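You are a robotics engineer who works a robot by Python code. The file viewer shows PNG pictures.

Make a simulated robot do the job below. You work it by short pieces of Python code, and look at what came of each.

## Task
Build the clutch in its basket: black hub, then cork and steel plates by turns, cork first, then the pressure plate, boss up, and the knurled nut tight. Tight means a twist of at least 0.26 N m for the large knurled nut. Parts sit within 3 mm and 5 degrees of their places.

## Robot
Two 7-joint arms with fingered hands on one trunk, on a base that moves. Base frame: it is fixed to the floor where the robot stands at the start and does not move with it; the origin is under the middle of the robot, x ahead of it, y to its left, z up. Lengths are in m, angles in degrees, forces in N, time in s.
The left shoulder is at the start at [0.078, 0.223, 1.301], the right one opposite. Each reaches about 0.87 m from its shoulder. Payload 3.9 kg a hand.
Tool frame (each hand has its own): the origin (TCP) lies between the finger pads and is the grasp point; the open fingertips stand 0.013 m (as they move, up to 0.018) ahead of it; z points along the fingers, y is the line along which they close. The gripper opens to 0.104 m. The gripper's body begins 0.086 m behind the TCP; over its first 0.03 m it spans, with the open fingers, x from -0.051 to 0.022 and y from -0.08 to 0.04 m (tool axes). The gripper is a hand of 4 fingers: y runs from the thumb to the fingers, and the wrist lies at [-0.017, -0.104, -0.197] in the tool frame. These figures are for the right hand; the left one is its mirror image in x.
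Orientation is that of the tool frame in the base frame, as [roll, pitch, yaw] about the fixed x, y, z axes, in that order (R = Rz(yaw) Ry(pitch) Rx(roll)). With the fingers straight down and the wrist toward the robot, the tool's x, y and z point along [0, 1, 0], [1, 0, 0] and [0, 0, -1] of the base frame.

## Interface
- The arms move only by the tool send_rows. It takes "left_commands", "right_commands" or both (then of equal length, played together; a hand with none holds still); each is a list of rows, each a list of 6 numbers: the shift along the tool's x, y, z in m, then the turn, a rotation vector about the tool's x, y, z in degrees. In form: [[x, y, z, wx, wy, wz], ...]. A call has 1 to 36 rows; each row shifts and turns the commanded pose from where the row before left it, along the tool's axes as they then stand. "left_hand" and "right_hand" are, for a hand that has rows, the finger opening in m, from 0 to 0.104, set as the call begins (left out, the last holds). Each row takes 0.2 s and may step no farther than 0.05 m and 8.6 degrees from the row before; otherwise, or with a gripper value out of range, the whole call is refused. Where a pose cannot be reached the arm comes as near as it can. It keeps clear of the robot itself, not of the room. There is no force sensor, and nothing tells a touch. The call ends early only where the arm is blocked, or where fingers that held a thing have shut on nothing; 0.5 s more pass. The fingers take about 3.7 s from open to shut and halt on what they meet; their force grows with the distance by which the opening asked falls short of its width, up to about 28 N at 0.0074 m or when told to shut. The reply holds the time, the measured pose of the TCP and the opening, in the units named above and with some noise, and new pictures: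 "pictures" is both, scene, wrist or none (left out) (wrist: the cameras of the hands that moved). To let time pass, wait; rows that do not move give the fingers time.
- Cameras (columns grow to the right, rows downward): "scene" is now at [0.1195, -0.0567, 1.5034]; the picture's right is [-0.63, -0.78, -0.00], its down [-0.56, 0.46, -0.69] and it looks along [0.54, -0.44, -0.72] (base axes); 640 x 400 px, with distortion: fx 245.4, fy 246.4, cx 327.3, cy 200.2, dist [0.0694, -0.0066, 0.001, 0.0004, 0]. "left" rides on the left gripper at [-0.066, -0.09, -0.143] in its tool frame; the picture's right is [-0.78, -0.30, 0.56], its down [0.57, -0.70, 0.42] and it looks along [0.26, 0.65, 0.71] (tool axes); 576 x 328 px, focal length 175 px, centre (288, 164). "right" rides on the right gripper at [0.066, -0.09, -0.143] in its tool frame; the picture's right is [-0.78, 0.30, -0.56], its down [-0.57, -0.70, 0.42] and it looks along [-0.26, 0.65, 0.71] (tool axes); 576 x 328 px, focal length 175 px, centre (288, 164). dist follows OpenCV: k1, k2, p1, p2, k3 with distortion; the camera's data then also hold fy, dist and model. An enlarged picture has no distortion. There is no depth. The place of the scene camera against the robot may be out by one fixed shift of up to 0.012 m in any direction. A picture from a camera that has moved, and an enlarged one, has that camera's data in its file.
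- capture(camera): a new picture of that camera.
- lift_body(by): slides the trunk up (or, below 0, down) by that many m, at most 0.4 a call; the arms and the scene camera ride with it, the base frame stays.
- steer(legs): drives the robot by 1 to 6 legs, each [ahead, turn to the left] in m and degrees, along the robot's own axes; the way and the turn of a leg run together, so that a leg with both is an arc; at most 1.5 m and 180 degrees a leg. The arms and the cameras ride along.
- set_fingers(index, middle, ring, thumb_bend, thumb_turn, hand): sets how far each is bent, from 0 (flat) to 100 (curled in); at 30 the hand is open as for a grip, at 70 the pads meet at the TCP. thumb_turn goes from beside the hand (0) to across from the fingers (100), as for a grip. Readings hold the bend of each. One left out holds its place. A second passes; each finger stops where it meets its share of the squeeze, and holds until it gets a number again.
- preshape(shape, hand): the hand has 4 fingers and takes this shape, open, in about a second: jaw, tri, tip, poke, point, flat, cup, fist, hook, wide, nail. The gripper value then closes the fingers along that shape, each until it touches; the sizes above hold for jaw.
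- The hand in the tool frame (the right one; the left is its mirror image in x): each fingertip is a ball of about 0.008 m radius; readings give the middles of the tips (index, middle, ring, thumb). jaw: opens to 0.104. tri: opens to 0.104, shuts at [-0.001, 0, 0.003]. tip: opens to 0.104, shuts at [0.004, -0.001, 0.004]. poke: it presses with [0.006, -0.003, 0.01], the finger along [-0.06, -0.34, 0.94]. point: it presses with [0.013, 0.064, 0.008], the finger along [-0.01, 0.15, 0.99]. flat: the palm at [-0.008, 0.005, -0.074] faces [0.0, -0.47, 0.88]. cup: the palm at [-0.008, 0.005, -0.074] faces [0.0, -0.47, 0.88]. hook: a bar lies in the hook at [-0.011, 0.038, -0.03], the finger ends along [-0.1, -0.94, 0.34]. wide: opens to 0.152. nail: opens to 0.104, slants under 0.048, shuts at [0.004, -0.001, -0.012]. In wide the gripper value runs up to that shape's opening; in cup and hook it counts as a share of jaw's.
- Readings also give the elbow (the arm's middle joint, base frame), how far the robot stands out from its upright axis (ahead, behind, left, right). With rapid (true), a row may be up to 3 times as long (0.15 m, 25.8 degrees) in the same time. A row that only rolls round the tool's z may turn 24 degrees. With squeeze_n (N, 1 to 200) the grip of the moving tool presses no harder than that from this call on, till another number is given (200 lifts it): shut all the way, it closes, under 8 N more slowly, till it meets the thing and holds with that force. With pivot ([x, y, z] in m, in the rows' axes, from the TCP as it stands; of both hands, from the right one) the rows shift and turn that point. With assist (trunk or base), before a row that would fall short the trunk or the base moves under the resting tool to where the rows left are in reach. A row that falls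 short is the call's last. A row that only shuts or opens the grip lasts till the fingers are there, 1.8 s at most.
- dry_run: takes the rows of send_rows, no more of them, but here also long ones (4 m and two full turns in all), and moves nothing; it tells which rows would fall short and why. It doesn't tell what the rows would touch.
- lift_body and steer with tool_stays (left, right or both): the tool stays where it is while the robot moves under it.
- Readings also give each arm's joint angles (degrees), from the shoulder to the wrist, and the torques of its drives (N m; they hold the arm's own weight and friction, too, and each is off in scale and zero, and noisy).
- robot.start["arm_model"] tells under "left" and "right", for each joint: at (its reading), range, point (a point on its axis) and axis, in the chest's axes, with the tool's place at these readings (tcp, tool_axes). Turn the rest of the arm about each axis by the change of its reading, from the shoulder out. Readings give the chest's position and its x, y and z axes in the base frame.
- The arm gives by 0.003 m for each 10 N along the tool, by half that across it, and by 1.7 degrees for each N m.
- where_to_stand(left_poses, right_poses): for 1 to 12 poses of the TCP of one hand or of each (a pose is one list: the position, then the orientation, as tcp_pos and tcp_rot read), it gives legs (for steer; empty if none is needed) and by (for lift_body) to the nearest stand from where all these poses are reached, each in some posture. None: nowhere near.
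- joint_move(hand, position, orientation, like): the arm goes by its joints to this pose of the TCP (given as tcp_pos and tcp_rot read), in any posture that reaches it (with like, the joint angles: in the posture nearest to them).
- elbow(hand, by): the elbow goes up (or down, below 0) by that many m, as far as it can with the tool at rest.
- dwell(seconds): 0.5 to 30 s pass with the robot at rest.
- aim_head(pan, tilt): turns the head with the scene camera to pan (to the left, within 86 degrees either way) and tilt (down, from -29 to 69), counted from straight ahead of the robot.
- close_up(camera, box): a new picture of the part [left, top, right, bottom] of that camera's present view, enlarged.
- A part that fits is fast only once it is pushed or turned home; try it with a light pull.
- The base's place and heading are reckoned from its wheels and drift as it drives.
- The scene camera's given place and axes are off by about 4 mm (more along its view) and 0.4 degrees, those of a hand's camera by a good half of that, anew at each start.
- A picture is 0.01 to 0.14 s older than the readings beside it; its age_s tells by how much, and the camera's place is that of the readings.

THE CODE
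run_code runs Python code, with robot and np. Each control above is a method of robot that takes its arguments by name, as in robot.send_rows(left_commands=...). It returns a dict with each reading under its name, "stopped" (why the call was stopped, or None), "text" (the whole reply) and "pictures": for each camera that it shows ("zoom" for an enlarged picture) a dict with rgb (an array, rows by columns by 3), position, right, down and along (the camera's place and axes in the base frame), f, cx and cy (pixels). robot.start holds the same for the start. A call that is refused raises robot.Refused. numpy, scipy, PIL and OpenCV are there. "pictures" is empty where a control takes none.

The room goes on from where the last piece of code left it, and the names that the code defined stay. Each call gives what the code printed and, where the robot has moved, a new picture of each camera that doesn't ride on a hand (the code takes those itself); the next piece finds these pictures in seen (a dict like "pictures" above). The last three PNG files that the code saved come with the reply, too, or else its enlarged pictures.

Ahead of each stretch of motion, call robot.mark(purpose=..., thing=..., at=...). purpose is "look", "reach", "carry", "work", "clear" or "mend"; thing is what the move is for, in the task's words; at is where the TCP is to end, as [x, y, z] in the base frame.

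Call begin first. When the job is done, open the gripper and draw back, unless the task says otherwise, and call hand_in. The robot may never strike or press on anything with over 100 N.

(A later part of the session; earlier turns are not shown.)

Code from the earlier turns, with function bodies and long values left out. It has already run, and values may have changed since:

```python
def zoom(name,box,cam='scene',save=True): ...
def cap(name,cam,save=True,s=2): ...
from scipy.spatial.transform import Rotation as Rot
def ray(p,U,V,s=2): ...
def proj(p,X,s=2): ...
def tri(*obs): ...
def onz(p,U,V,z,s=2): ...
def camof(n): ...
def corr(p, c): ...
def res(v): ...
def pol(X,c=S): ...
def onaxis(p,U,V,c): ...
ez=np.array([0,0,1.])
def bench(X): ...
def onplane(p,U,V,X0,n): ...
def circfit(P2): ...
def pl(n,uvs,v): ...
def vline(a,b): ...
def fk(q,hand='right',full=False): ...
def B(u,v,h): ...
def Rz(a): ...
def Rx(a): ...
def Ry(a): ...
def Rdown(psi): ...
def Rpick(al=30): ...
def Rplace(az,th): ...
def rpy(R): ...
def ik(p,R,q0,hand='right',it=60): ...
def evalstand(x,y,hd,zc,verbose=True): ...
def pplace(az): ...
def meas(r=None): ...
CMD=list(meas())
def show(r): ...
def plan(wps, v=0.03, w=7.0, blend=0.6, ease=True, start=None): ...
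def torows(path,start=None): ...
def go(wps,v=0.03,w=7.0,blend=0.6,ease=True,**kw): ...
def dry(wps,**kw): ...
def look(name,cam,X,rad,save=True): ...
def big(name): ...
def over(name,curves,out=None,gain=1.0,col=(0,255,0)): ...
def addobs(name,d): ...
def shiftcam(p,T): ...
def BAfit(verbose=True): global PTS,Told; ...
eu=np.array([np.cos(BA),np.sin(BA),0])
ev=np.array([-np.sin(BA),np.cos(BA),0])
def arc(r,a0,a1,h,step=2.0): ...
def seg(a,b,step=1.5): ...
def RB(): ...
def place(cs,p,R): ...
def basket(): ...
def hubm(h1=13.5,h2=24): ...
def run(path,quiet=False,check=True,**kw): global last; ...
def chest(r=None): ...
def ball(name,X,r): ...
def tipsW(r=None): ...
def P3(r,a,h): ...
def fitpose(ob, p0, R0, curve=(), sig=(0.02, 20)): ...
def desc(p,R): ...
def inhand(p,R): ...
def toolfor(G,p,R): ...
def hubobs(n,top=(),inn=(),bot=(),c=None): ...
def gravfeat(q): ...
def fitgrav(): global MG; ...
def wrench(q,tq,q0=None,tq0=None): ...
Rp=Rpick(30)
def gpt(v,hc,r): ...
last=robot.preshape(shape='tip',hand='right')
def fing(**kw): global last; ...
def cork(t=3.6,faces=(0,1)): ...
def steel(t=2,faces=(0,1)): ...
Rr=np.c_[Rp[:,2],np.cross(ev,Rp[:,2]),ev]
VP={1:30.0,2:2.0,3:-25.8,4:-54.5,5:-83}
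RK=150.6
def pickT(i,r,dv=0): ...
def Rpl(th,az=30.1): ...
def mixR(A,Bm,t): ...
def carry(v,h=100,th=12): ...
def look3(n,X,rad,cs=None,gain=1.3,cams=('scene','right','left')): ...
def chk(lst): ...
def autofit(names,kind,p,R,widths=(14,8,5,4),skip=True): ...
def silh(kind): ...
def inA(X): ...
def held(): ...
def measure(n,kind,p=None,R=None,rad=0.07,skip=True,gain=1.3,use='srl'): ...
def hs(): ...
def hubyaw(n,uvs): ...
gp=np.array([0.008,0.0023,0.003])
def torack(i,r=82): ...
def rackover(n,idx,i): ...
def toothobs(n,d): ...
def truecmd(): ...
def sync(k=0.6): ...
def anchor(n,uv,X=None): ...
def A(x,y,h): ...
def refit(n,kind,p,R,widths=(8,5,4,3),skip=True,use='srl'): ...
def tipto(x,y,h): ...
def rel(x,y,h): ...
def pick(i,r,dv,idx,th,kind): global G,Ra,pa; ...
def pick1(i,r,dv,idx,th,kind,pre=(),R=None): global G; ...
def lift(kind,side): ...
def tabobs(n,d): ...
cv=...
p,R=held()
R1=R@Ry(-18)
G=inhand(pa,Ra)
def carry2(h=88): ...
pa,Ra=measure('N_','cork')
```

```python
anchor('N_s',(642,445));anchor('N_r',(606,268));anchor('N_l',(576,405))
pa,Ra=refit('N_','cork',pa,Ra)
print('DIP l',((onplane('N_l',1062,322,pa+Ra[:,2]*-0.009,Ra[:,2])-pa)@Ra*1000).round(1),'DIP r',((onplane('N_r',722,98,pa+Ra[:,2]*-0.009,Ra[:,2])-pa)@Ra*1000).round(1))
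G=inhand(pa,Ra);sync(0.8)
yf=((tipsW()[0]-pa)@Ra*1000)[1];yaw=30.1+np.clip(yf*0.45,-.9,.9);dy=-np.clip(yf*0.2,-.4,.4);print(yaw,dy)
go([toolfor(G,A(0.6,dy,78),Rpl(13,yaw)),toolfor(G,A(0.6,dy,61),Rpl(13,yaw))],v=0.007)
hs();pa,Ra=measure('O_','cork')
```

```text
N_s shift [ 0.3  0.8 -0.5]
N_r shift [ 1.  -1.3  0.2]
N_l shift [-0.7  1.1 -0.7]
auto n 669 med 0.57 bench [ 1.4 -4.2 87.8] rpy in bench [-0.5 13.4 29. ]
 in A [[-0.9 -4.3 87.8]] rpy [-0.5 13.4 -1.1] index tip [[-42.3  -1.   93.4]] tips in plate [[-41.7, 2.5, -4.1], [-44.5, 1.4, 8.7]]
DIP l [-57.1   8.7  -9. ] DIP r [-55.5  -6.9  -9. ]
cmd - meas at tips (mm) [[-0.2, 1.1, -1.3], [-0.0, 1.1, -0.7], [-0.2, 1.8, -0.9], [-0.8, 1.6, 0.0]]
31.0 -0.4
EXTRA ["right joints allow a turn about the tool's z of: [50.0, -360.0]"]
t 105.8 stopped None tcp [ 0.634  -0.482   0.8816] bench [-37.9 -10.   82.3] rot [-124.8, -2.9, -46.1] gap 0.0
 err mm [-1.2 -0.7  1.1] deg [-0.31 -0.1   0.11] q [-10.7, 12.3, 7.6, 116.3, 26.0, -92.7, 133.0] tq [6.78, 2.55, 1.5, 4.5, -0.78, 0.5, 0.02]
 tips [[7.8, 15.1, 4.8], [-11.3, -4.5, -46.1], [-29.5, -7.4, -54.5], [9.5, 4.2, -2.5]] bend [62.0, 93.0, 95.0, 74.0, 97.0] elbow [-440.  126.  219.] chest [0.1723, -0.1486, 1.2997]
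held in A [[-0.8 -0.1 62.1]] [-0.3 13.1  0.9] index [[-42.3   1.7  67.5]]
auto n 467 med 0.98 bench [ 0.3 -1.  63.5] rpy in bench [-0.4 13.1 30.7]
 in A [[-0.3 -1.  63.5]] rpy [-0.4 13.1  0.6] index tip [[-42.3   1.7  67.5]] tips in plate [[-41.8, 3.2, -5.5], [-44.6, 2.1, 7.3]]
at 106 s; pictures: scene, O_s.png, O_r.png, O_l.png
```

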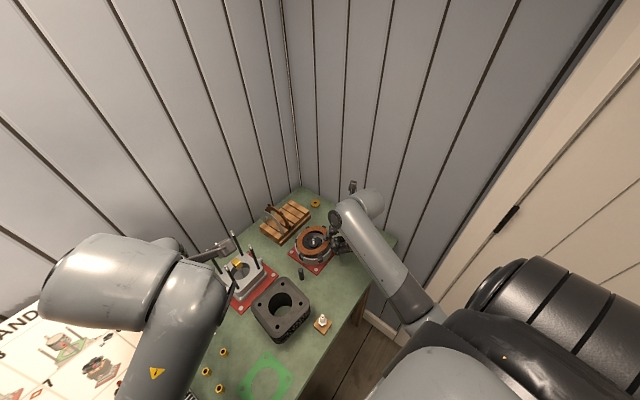

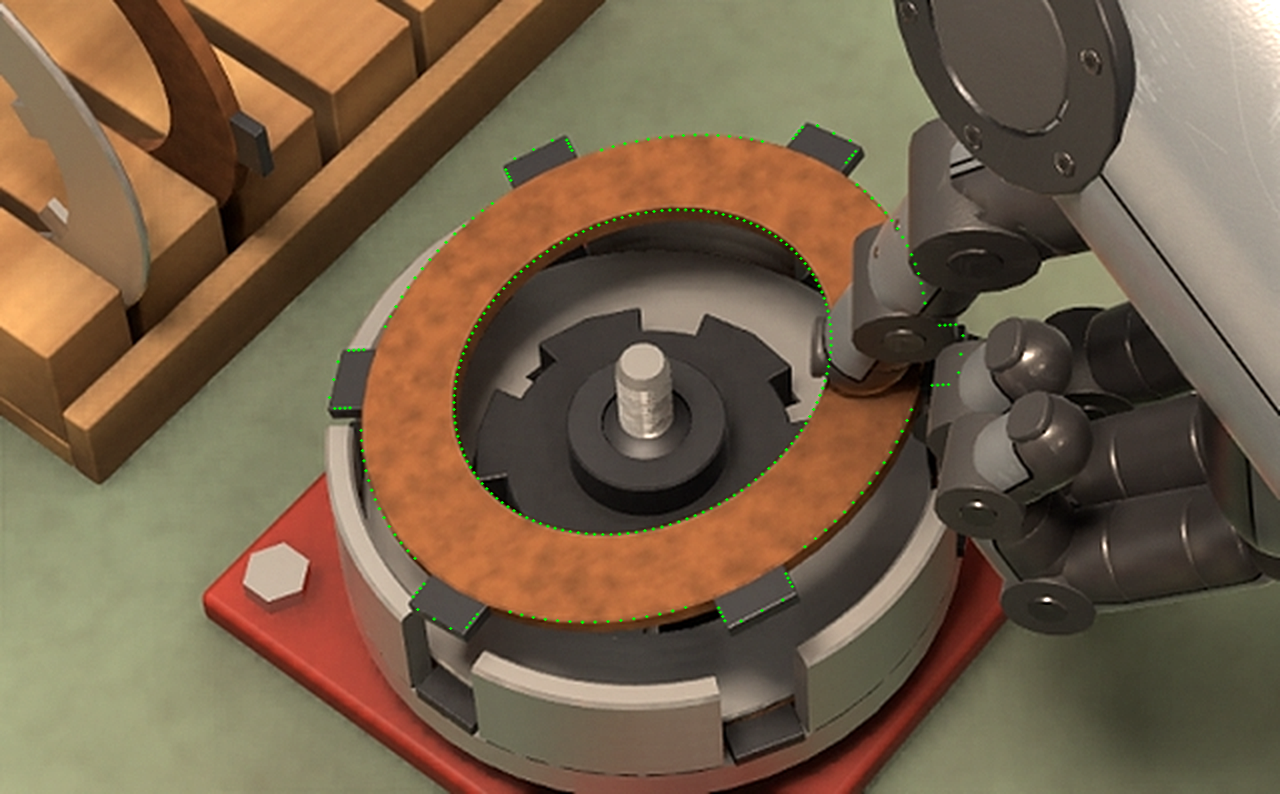

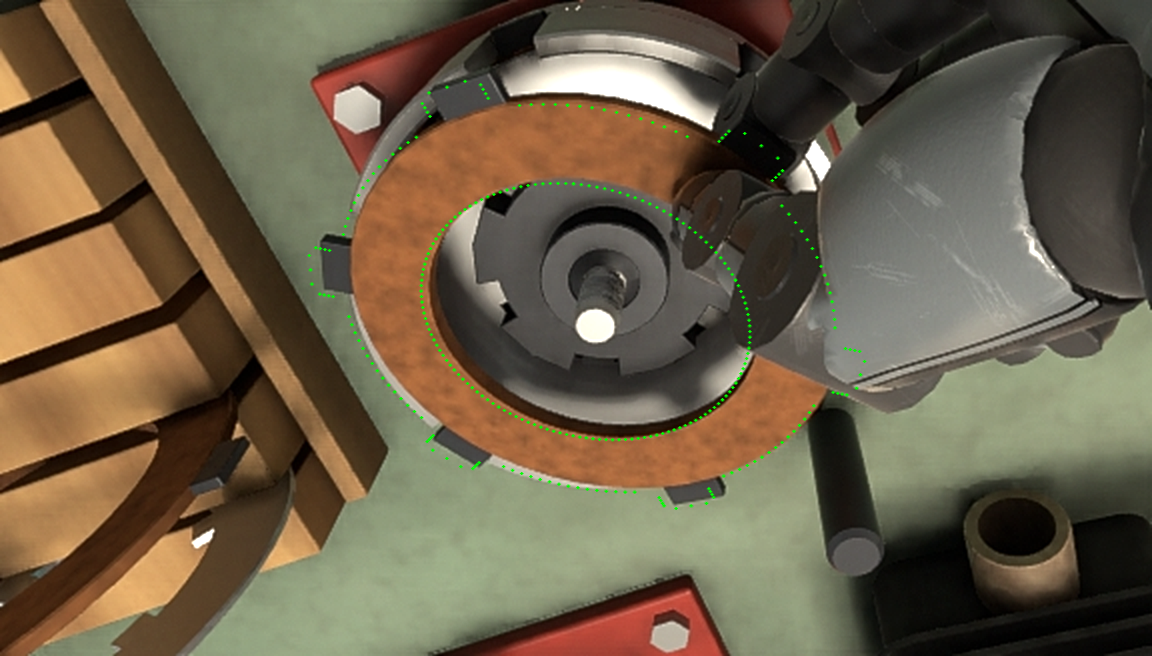

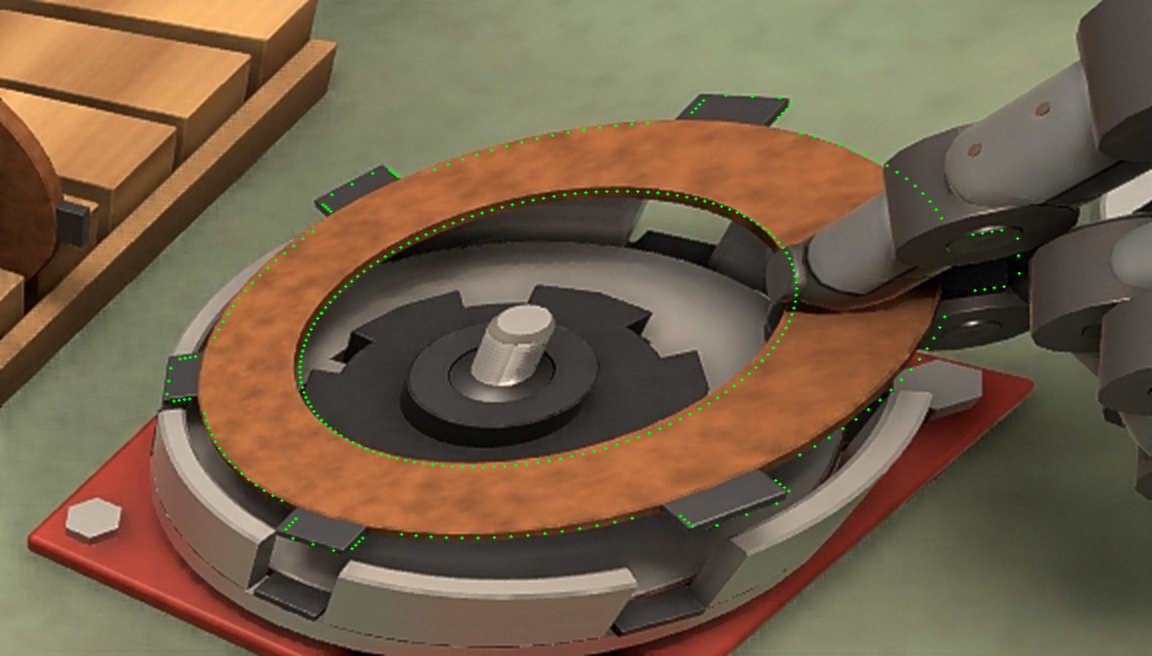

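```python
anchor('O_s',(642,361));anchor('O_r',(595.5,325.5));anchor('O_l',(523,320))
pa,Ra=refit('O_','cork',pa,Ra);G=inhand(pa,Ra);sync(0.5)
go([toolfor(G,A(0.7,-0.3,60),Rpl(13,30.7))+(0.003,),toolfor(G,A(0.7,-0.3,44.5),Rpl(13,30.7))],v=0.004);hs()
for c in('scene','right','left'):
    n='P_'+c[0];look(n,c,A(-10,0,40),0.065,save=False);over(n,[],gain=1.3)
```

```text
O_s shift [ 0.1  0.7 -0.5]
O_r shift [ 1.6 -1.   0.6]
O_l shift [-0.8  1.3 -0.8]
auto n 644 med 0.51 bench [ 0.3 -0.6 62.6] rpy in bench [-0.3 12.9 30.9]
 in A [[-0.1 -0.7 62.6]] rpy [-0.3 12.9  0.8] index tip [[-42.3   1.7  67.5]] tips in plate [[-42.3, 2.9, -4.6], [-45.0, 1.8, 8.3]]
cmd - meas at tips (mm) [[1.2, 0.9, -2.1], [1.4, 0.7, -1.6], [1.1, 1.3, -1.7], [0.8, 1.4, -0.7]]
EXTRA ["right joints allow a turn about the tool's z of: [60.0, -360.0]"]
t 107.5 stopped None tcp [ 0.6338 -0.4804  0.8638] bench [-37.7  -8.4  64.5] rot [-125.0, -2.4, -46.3] gap 0.0
 err mm [-0.5  0.7  0.2] deg [0.06 0.26 0.01] q [-10.8, 11.9, 7.2, 113.7, 25.6, -90.5, 132.1] tq [5.98, 2.44, 1.22, 5.13, -0.86, 0.49, 0.0]
 tips [[7.8, 15.1, 4.8], [-11.3, -4.5, -46.1], [-29.5, -7.4, -54.5], [9.5, 4.2, -2.5]] bend [62.0, 93.0, 95.0, 74.0, 97.0] elbow [-441.  131.  217.] chest [0.1714, -0.1474, 1.2993]
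held in A [[ 0.8  0.7 44.5]] [ 0.2 13.1  0.7] index [[-41.5   3.1  49.7]]
at 108 s; pictures: scene, P_s.png, P_r.png, P_l.png
```

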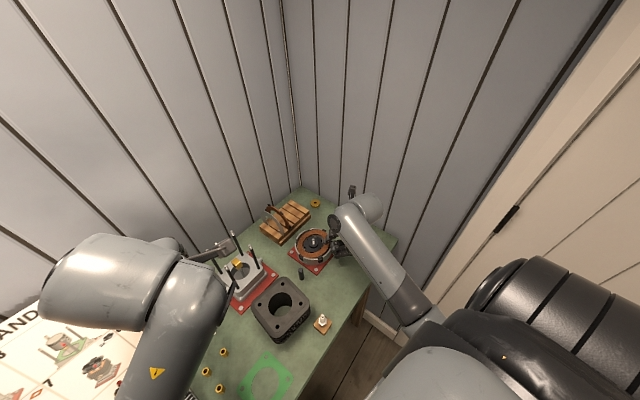

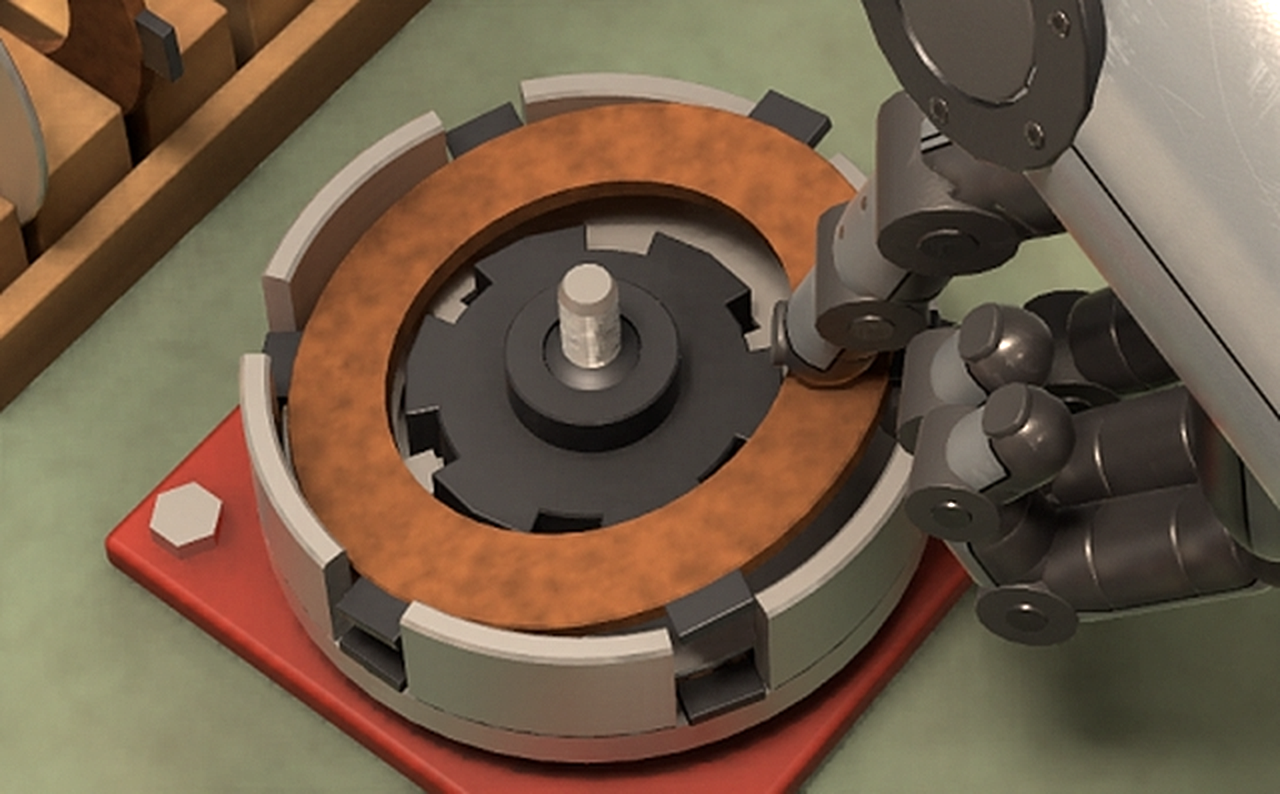

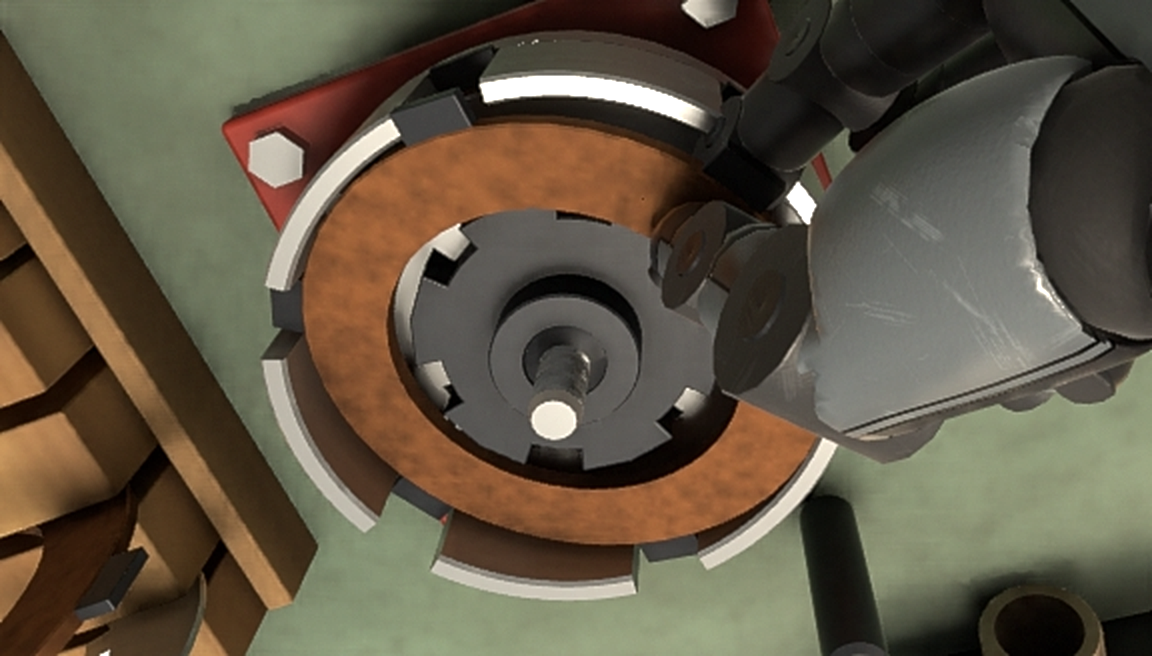

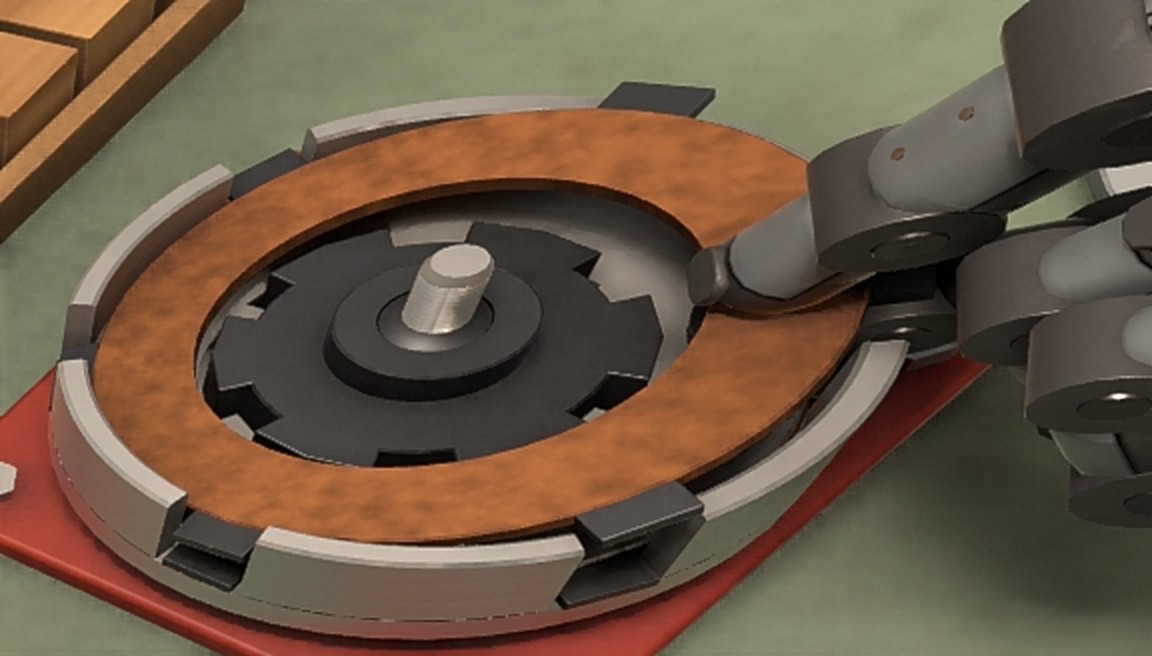

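```python
robot.mark(purpose='clear',thing='cork plate',at=list(rel(-30,-1,-4)[0]))
fing(index=61,thumb_bend=68.5)
print(inA(tipsW()[[0,3]]))
go([rel(-2,-1,-4)+(0.003,),rel(-30,-1,-4)],v=0.005)
print(inA(tipsW()[[0,3]]))
for c in('scene','right','left'):
    n='P_'+c[0];look(n,c,A(-10,0,38),0.065,save=False);over(n,[],gain=1.3)
```

```text
t 108.8 stopped None tcp [ 0.6339 -0.4805  0.8637] bench [-37.7  -8.6  64.4] rot [-125.0, -2.4, -46.2] gap 0.0043
 err mm [-0.4  0.6  0.1] deg [0.06 0.26 0.11] q [-10.9, 11.9, 7.2, 113.7, 25.7, -90.5, 132.1] tq [6.92, 3.09, 1.54, 4.61, -0.72, 0.38, 0.03]
 tips [[8.1, 11.2, 5.0], [-11.3, -4.5, -46.1], [-29.5, -7.4, -54.5], [8.0, -5.8, 0.9]] bend [66.0, 93.0, 95.0, 77.0, 97.0] elbow [-441.  131.  217.] chest [0.1716, -0.1475, 1.2993]
[[-39.0555   2.8462  52.6771]
 [-32.6768   3.7314  68.9359]]
EXTRA ["right joints allow a turn about the tool's z of: [60.0, -360.0]"]
t 111.1 stopped None tcp [ 0.6157 -0.5018  0.8593] bench [-60.1 -25.3  60. ] rot [-125.0, -2.4, -46.2] gap 0.0152
 err mm [ 2.7  0.5 -0.3] deg [0.06 0.26 0.11] q [-13.8, 12.4, 10.1, 114.8, 27.8, -90.0, 129.1] tq [5.94, 3.15, 1.51, 4.91, -0.76, 0.27, 0.04]
 tips [[8.5, 19.2, 4.7], [-11.3, -4.5, -46.1], [-29.5, -7.4, -54.5], [8.0, -10.4, 2.5]] bend [61.0, 93.0, 95.0, 68.0, 97.0] elbow [-454.  131.  219.] chest [0.1715, -0.1475, 1.2993]
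[[-71.7084  -1.1276  41.9183]
 [-56.5601   0.6862  67.3838]]
at 111 s; pictures: scene, P_s.png, P_r.png, P_l.png
```

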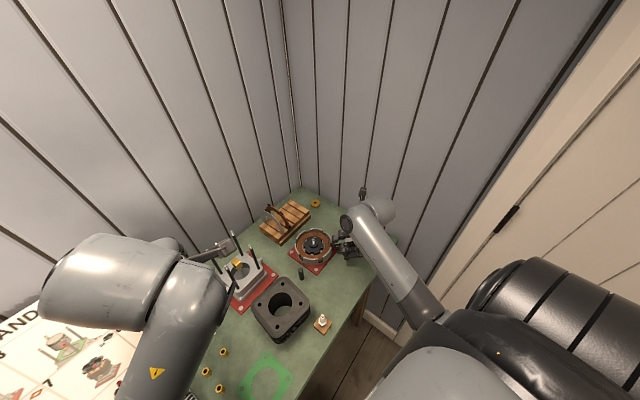

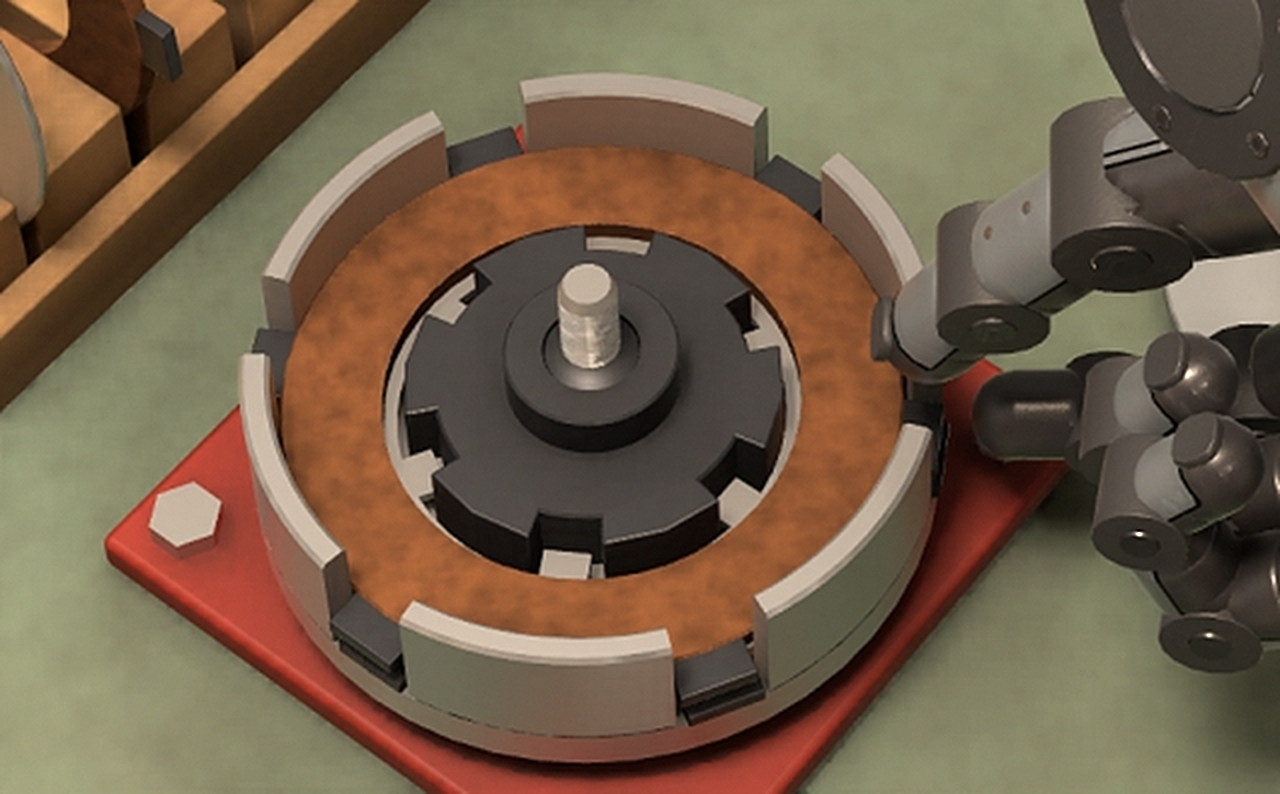

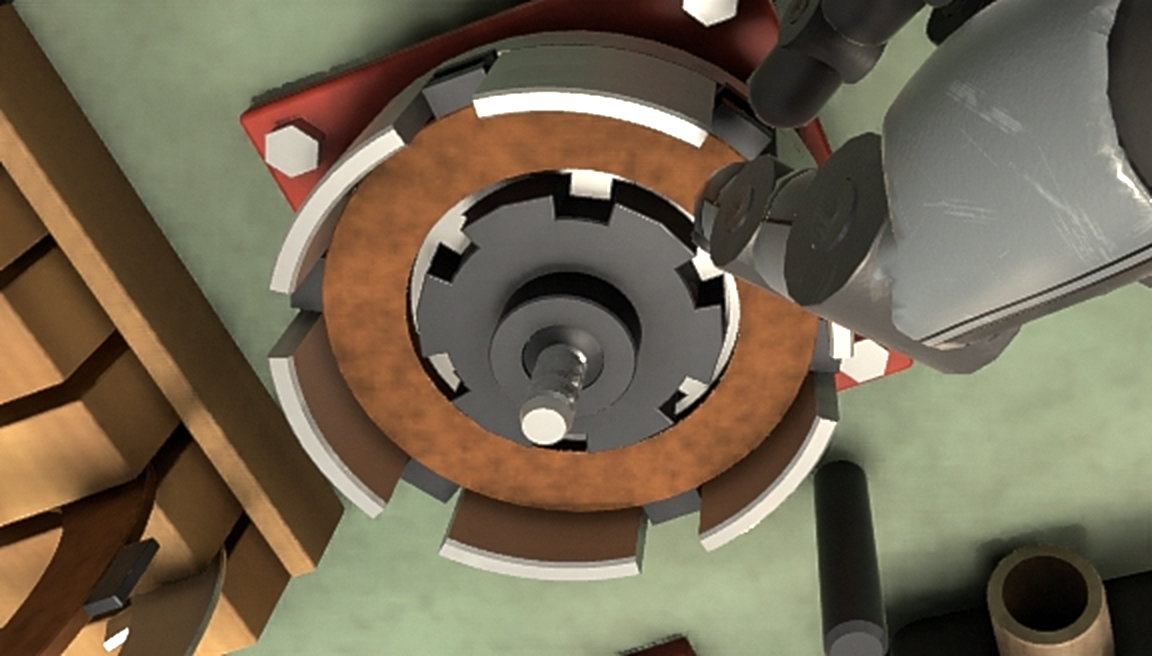

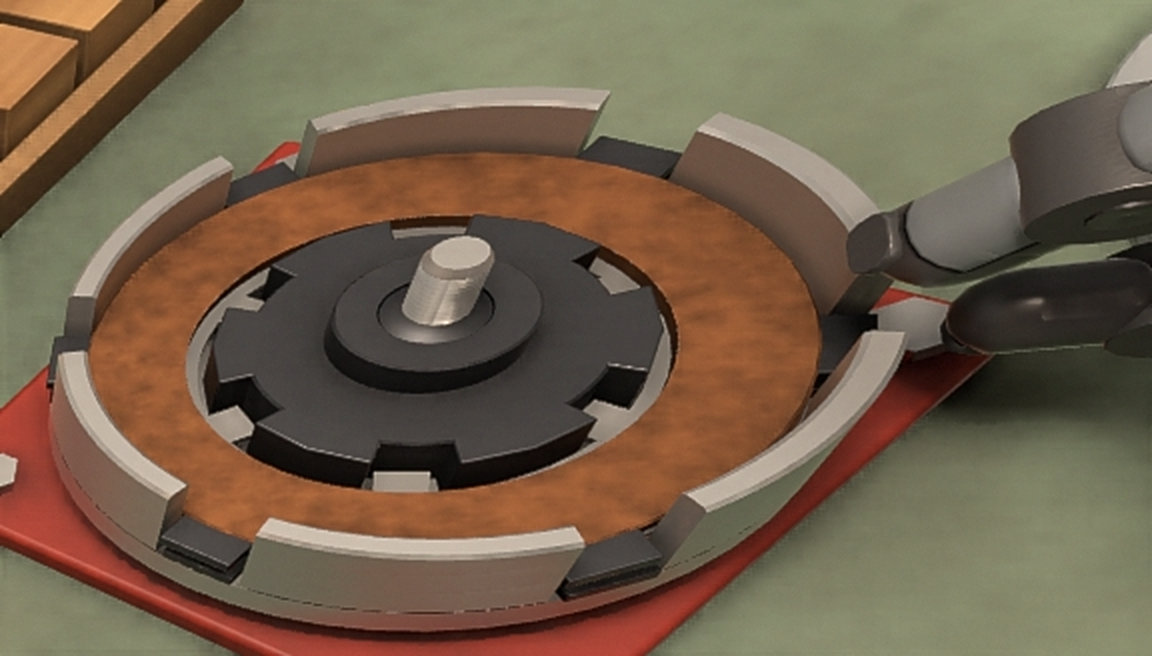

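```python
anchor('P_s',(588,283));anchor('P_r',(544,425));anchor('P_l',(461,252))
refit('P_','cork',A(0.5,0,31.5),Rpl(0),skip=False)
hubyaw('P_s',[(584,225),(657,232),(749,291),(780,346),(770,451),(718,505),(603,547),(528,541),(433,479),(406,415),(425,318),(476,267)])
VP[1]=29.3
Rq=Rp@Rx(-8);gq=np.array([0.008,0.010,0.0035])
def pickQ(i,r,dv=0,R=None):
    R=Rq if R is None else R
    return (gpt(VP[i]+dv,57.5 if i in(1,4) else 60.8,r)-R@gq,R)
sync(1.0)
robot.mark(purpose='reach',thing='steel plate',at=list(pickQ(1,44)[0]))
go([(CMD[0]+ez*0.045,CMD[1]),(B(15,-10,150),mixR(CMD[1],Rq,0.55)),pickQ(1,107),pickQ(1,82)+(0.015,)],w=8)
rackover('L_r',[1,2],1)
c,Rc=chest();_,_,Ps,As=fk(last['right_joint angles'],full=True);W=Rc@Ps[5]+c;print('wrist',bench(W),'j6 axis',RB().T@Rc@As[5])
look('L_l','left',B(50,166,220),0.12);look('L_s','scene',B(50,166,220),0.12)
```

```text
P_s shift [ 0.5  0.8 -0.5]
P_r shift [ 0.9 -0.6  0.5]
P_l shift [-0.7  1.5 -1. ]
auto n 609 med 0.96 bench [ 0.4  0.4 31.7] rpy in bench [ 0.1  0.  29.8]
 in A [[ 0.6  0.2 31.7]] rpy [ 0.1  0.  -0.3] index tip [[-71.7  -1.1  41.9]] tips in plate [[-72.3, -1.6, 10.2], [-57.2, 0.3, 35.7]]
P_s [-0.4  0.4] 32.6 [ 12.8 -10.   13.1  -9.4  12.9 -11.1  11.8 -10.4  13.2 -11.1  13.4 -10.5] yaw 1.23
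cmd - meas at tips (mm) [[-2.7, 0.2, 1.0], [-2.1, -0.2, -0.3], [-2.4, 0.5, -0.7], [-1.5, 0.6, 0.6]]
EXTRA ["right joints allow a turn about the tool's z of: [90.0, -360.0]"]
t 114.5 stopped None tcp [ 0.7599 -0.4035  0.9264] bench [102.3  38.7 127.1] rot [172.1, -30.3, 12.6] gap 0.0158
 err mm [ 0.8 -0.8  0.8] deg [ 0.15 -0.27 -0.12] q [14.6, 28.3, -39.8, 97.4, -21.3, -92.0, 131.4] tq [11.36, 1.2, 3.85, 3.97, -1.51, 0.04, 0.05]
 tips [[8.5, 19.2, 4.7], [-11.3, -4.5, -46.1], [-29.5, -7.4, -54.5], [6.8, -12.2, 3.7]] bend [61.0, 93.0, 95.0, 68.0, 97.0] elbow [-326.   51.  251.] chest [0.1716, -0.1474, 1.2998]
wrist [ -4.1468 171.007  273.608 ] j6 axis [ 0.3032 -0.5324  0.7903]
at 115 s; pictures: scene, L_r.png, L_l.png, L_s.png
```

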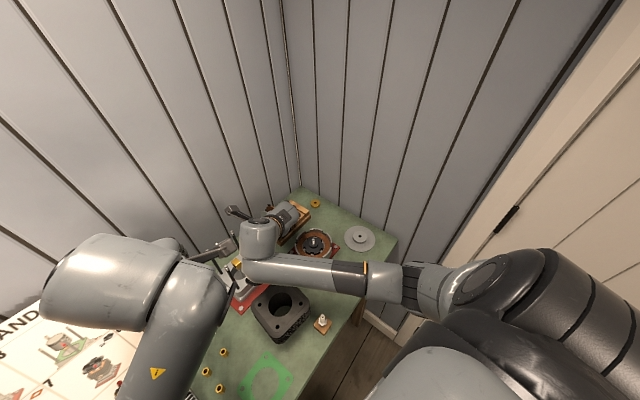

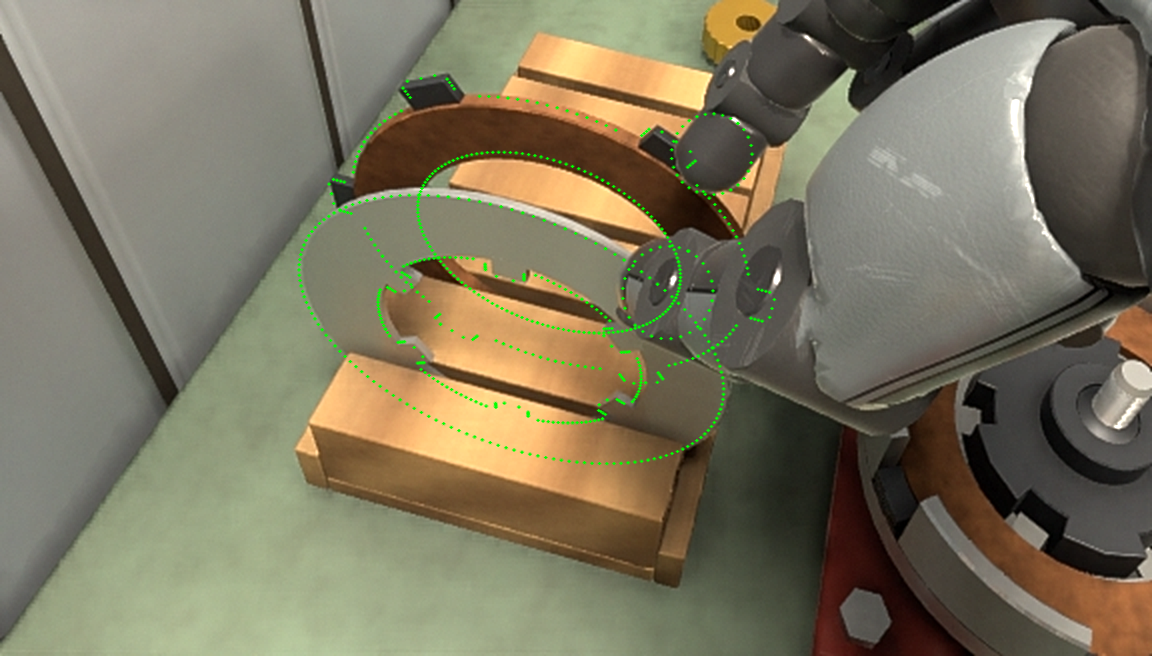

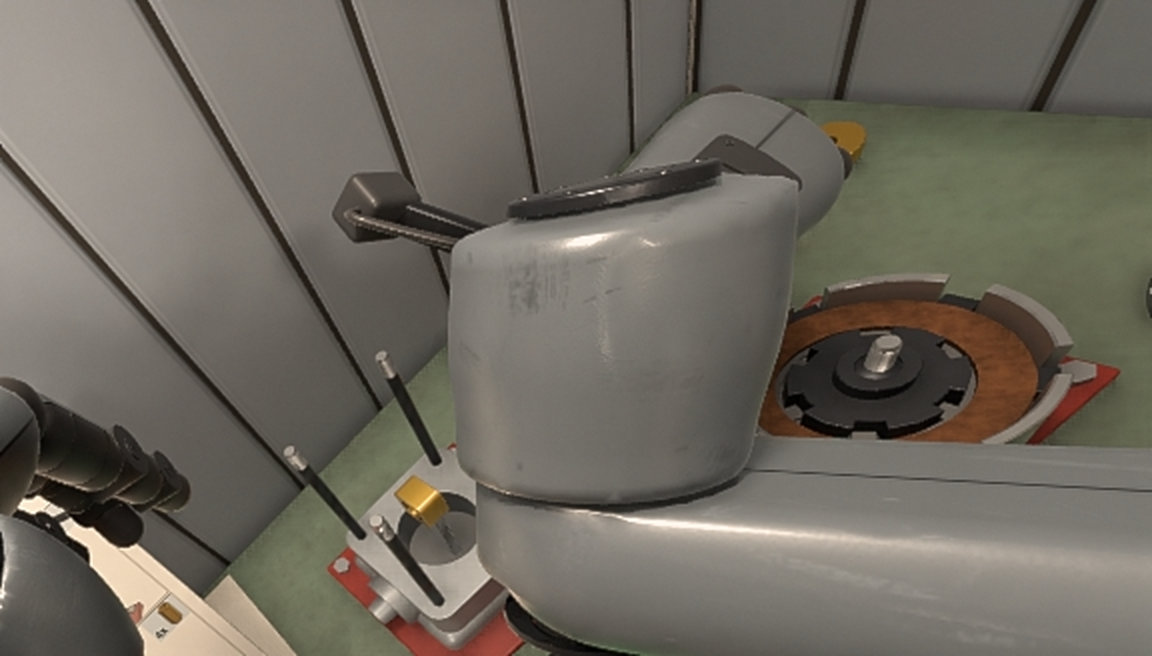

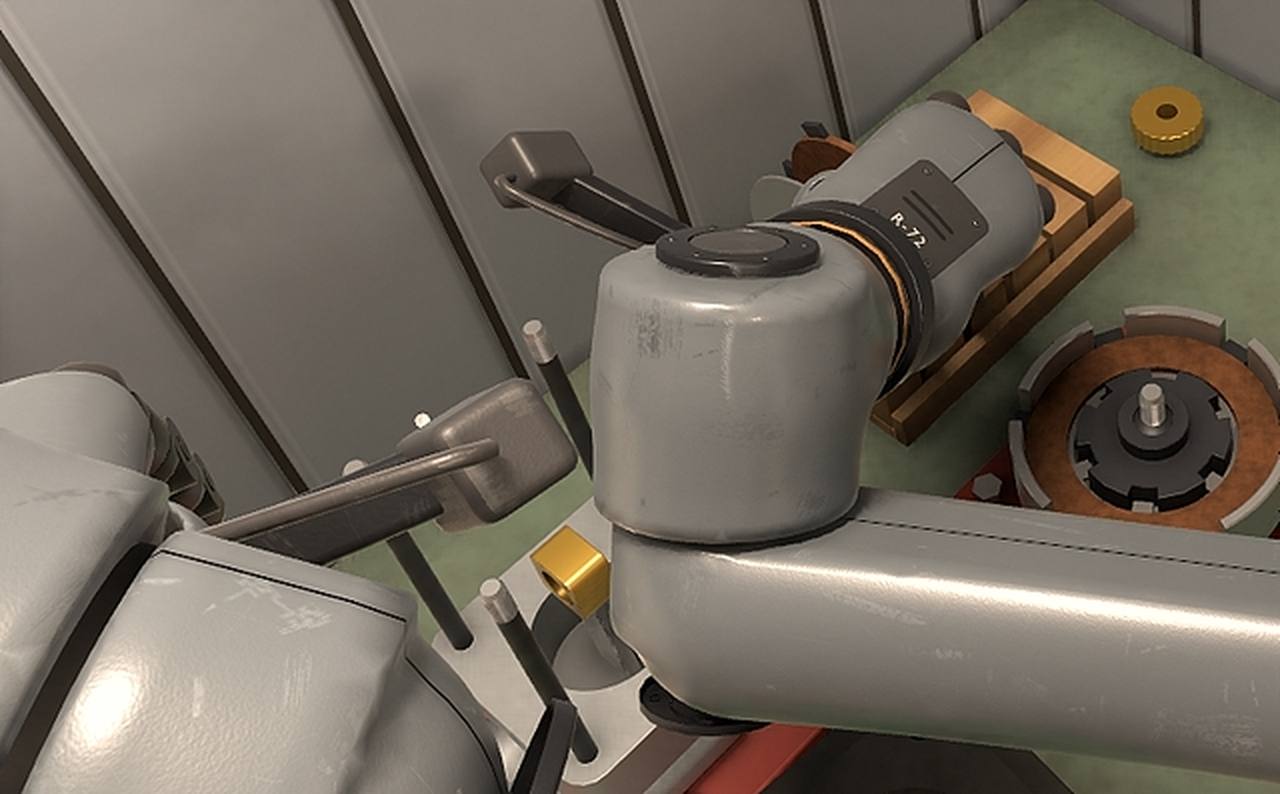

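```python
def pick2(i,r,dv,idx,th,R=None):
    global G
    hc=57.5 if i in(1,4) else 60.8
    go([pickQ(i,74,dv,R),pickQ(i,r,dv,R)],v=0.01)
    print('pinch in plate',((tipsW()[[0,3]]-B(RK,VP[i],hc))@Rr*1000).round(1).tolist())
    fing(index=idx,thumb_bend=th)
    print('pinch in plate',((tipsW()[[0,3]]-B(RK,VP[i],hc))@Rr*1000).round(1).tolist())
    G=inhand(B(RK,VP[i],hc),Rr)
    rackover('L_r',[i],i)
pick2(1,44,-0.5,73.5,75.5)
```

```text
EXTRA ["right joints allow a turn about the tool's z of: [90.0, -360.0]"]
t 116.0 stopped None tcp [ 0.7781 -0.3996  0.8933] bench [120.9  38.5  94. ] rot [172.1, -30.3, 12.6] gap 0.0158
 err mm [ 0.4 -0.7  0.6] deg [ 0.15 -0.27 -0.12] q [16.9, 25.7, -41.1, 88.5, -21.9, -87.2, 134.3] tq [12.26, 1.26, 3.64, 4.15, -1.55, -0.07, 0.06]
 tips [[8.5, 19.2, 4.7], [-11.3, -4.5, -46.1], [-29.5, -7.4, -54.5], [6.8, -12.2, 3.7]] bend [61.0, 93.0, 95.0, 68.0, 97.0] elbow [-313.   61.  253.] chest [0.1715, -0.1475, 1.2998]
pinch in plate [[-44.5, -0.9, -10.5], [-41.1, 0.7, 20.7]]
t 117.4 stopped None tcp [ 0.7781 -0.3997  0.893 ] bench [120.8  38.4  93.7] rot [172.2, -30.1, 12.5] gap 0.0001
 err mm [ 0.4 -0.8  0.3] deg [ 0.19 -0.06 -0.17] q [16.9, 25.7, -41.1, 88.5, -21.8, -87.1, 134.3] tq [12.9, 0.82, 3.74, 4.13, -1.7, -0.08, 0.09]
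 tips [[7.8, 10.1, 2.8], [-11.3, -4.5, -46.1], [-29.5, -7.4, -54.5], [8.9, -1.4, -0.3]] bend [69.0, 93.0, 95.0, 71.0, 97.0] elbow [-313.   61.  253.] chest [0.1717, -0.1475, 1.2998]
pinch in plate [[-44.8, -0.1, -1.4], [-46.3, -1.2, 10.5]]
at 117 s; pictures: scene, L_r.png
```

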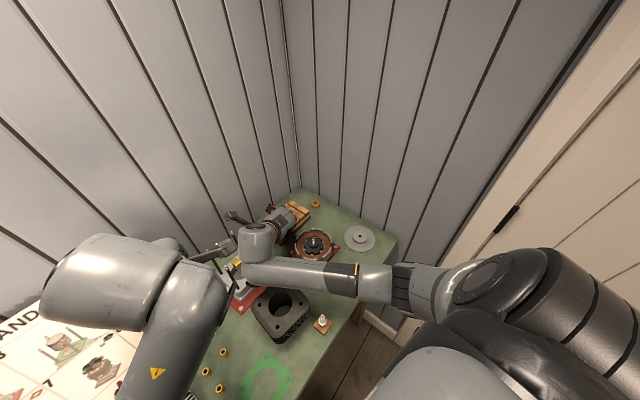

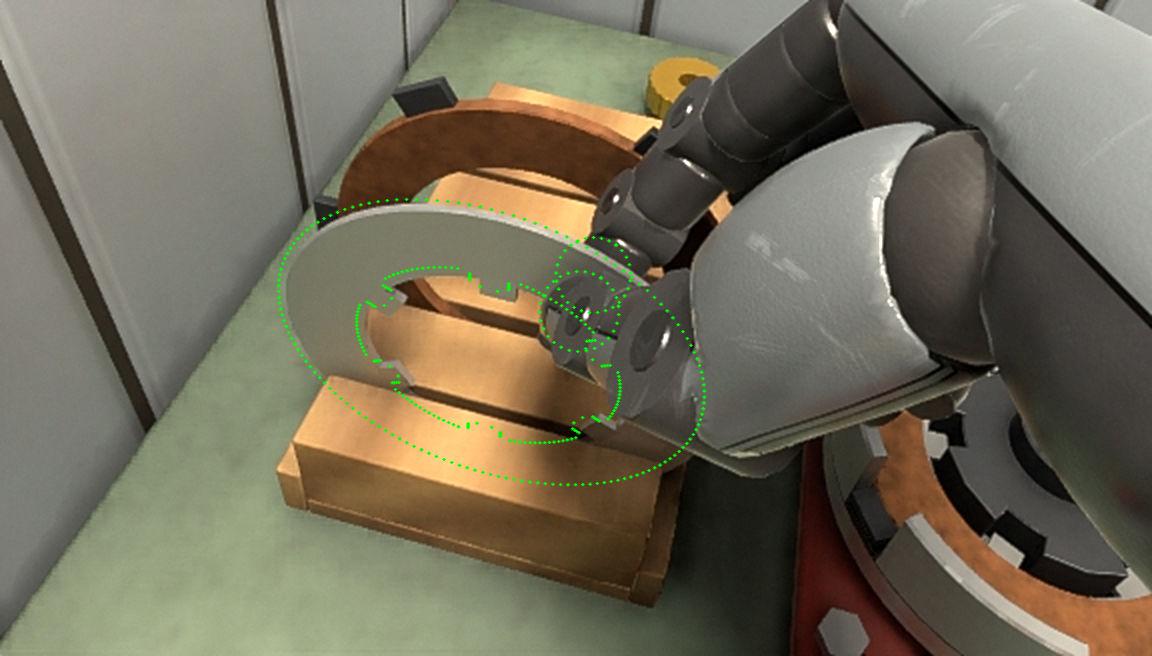

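```python
def lift(kind,side,away):
    robot.mark(purpose='carry',thing=kind+' plate',at=list(pplace(30)))
    p0=CMD[0]+ev*side;R=CMD[1]
    go([(p0+ez*0.032,R,0.012),(p0+ez*0.05+ev*away,R,0.012)])
    p,R=held();look('L_r','right',p+ez*0.01,0.07,save=False);over('L_r',place([silh(kind)[0]+[0,0,1.3]],p,R),gain=1.5)
lift('steel',0.0015,0.002)
```

```text
EXTRA ["right joints allow a turn about the tool's z of: [90.0, -360.0]"]
t 118.9 stopped None tcp [ 0.7761 -0.3936  0.9442] bench [120.2  44.8 144.9] rot [172.2, -30.1, 12.5] gap 0.0001
 err mm [-0.8  1.9  1.5] deg [ 0.19 -0.06 -0.17] q [18.1, 26.6, -39.0, 96.0, -20.3, -93.8, 129.3] tq [13.36, 1.36, 4.22, 4.03, -1.62, 0.05, 0.06]
 tips [[7.8, 10.1, 2.8], [-11.3, -4.5, -46.1], [-29.5, -7.4, -54.5], [10.3, -1.7, 0.0]] bend [69.0, 93.0, 95.0, 72.0, 96.0] elbow [-304.   54.  254.] chest [0.1716, -0.1475, 1.2994]
at 119 s; pictures: scene, L_r.png
```

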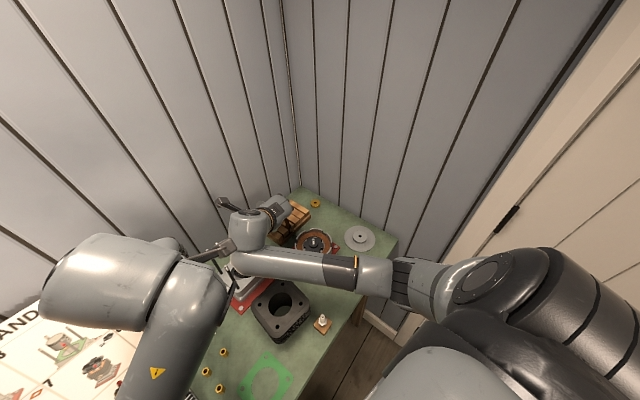

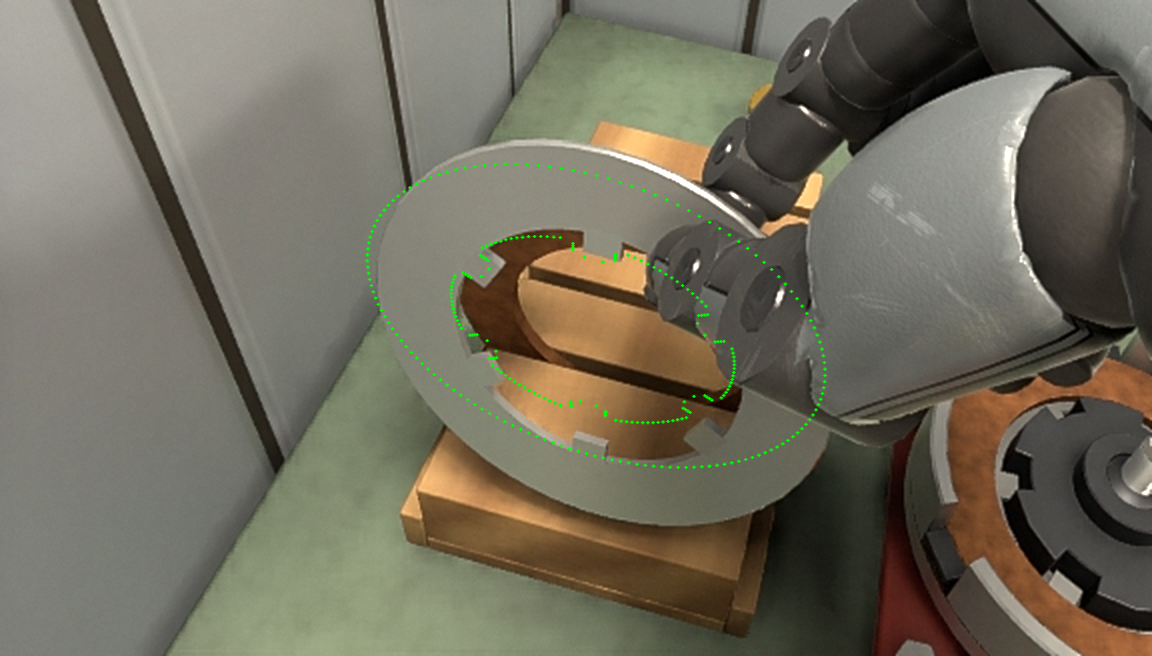

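```python
cv=[('L_r',arc(53.3,0,360,1,.5),[(377,280),(398,205),(460,158),(540,145),(640,166),(720,208),(410,380),(500,470),(600,516),(700,526),(790,492)]),('L_r',arc(33.4,0,360,1,.5),[(456,305),(510,234),(560,229),(640,251),(530,425),(650,460),(738,405)])]
p,R=held();R1=R@Ry(-10);pa,Ra=fitpose(toothobs('L_r',{210:[(621,261),(584,253)],270:[(486,286),(499,268)],30:[(605,447),(572,440)]}),tipsW()[0]+R1[:,0]*0.044,R1,cv);desc(pa,Ra)
print(((tipsW()[[0,3]]-pa)@Ra*1000).round(1),np.degrees(Rot.from_matrix(Rr.T@Ra).as_rotvec()))
G=inhand(pa,Ra)
def carry2(h=88,vm=-20):
    tE=toolfor(G,B(0,0,h),Rpl(10));p0,R0=CMD
    w2=(p0+ez*0.062-eu*0.02,R0,0.025)
    Rm=mixR(R0,tE[1],0.5);w3=(B(50,vm,170)-Rm@G[0],Rm)
    Rm=mixR(R0,tE[1],0.95);w4=(B(5,0,125)-Rm@G[0],Rm)
    go([w2,w3,w4,tE+(0.018,)],v=0.025,w=6)
carry2(86,20)
hs();pa,Ra=measure('N_','steel')
```

```text
fit rms px 11.42 max 35.5
bench [147.2  42.2 111.7] rpy in bench [-66.9  60.9  15.6]
[[-41.5  -0.2  -2.5]
 [-41.1  -0.7   9.9]] [ 9.517  -7.3412  2.3665]
EXTRA ["right joints allow a turn about the tool's z of: [60.0, -360.0]"]
t 123.1 stopped None tcp [ 0.6327 -0.4842  0.8976] bench [-39.6 -11.9  98.3] rot [-115.1, -9.5, -47.6] gap 0.0001
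 err mm [-0.8 -0.3 -1.3] deg [ 0.19 -0.05 -0.23] q [-17.8, 12.0, 8.9, 121.2, 30.6, -80.2, 129.2] tq [5.73, 2.42, 1.75, 5.37, -0.73, 0.63, 0.04]
 tips [[7.8, 10.1, 2.8], [-11.3, -4.5, -46.1], [-29.5, -7.4, -54.5], [10.3, -1.7, 0.0]] bend [69.0, 93.0, 95.0, 72.0, 96.0] elbow [-476.  139.  223.] chest [0.1715, -0.1476, 1.2993]
held in A [[-0.8  0.2 84.8]] [ 0.1  9.8 -0.2] index [[-42.1   0.2  89.4]]
auto n 421 med 1.19 bench [ 0.8 -1.8 83.1] rpy in bench [ 1.4 14.6 29.6]
 in A [[-0.2 -2.  83.1]] rpy [ 1.4 14.6 -0.5] index tip [[-42.1   0.2  89.4]] tips in plate [[-42.1, 1.7, -4.5], [-42.8, 1.5, 7.9]]
at 123 s; pictures: scene, N_s.png, N_r.png, N_l.png
```

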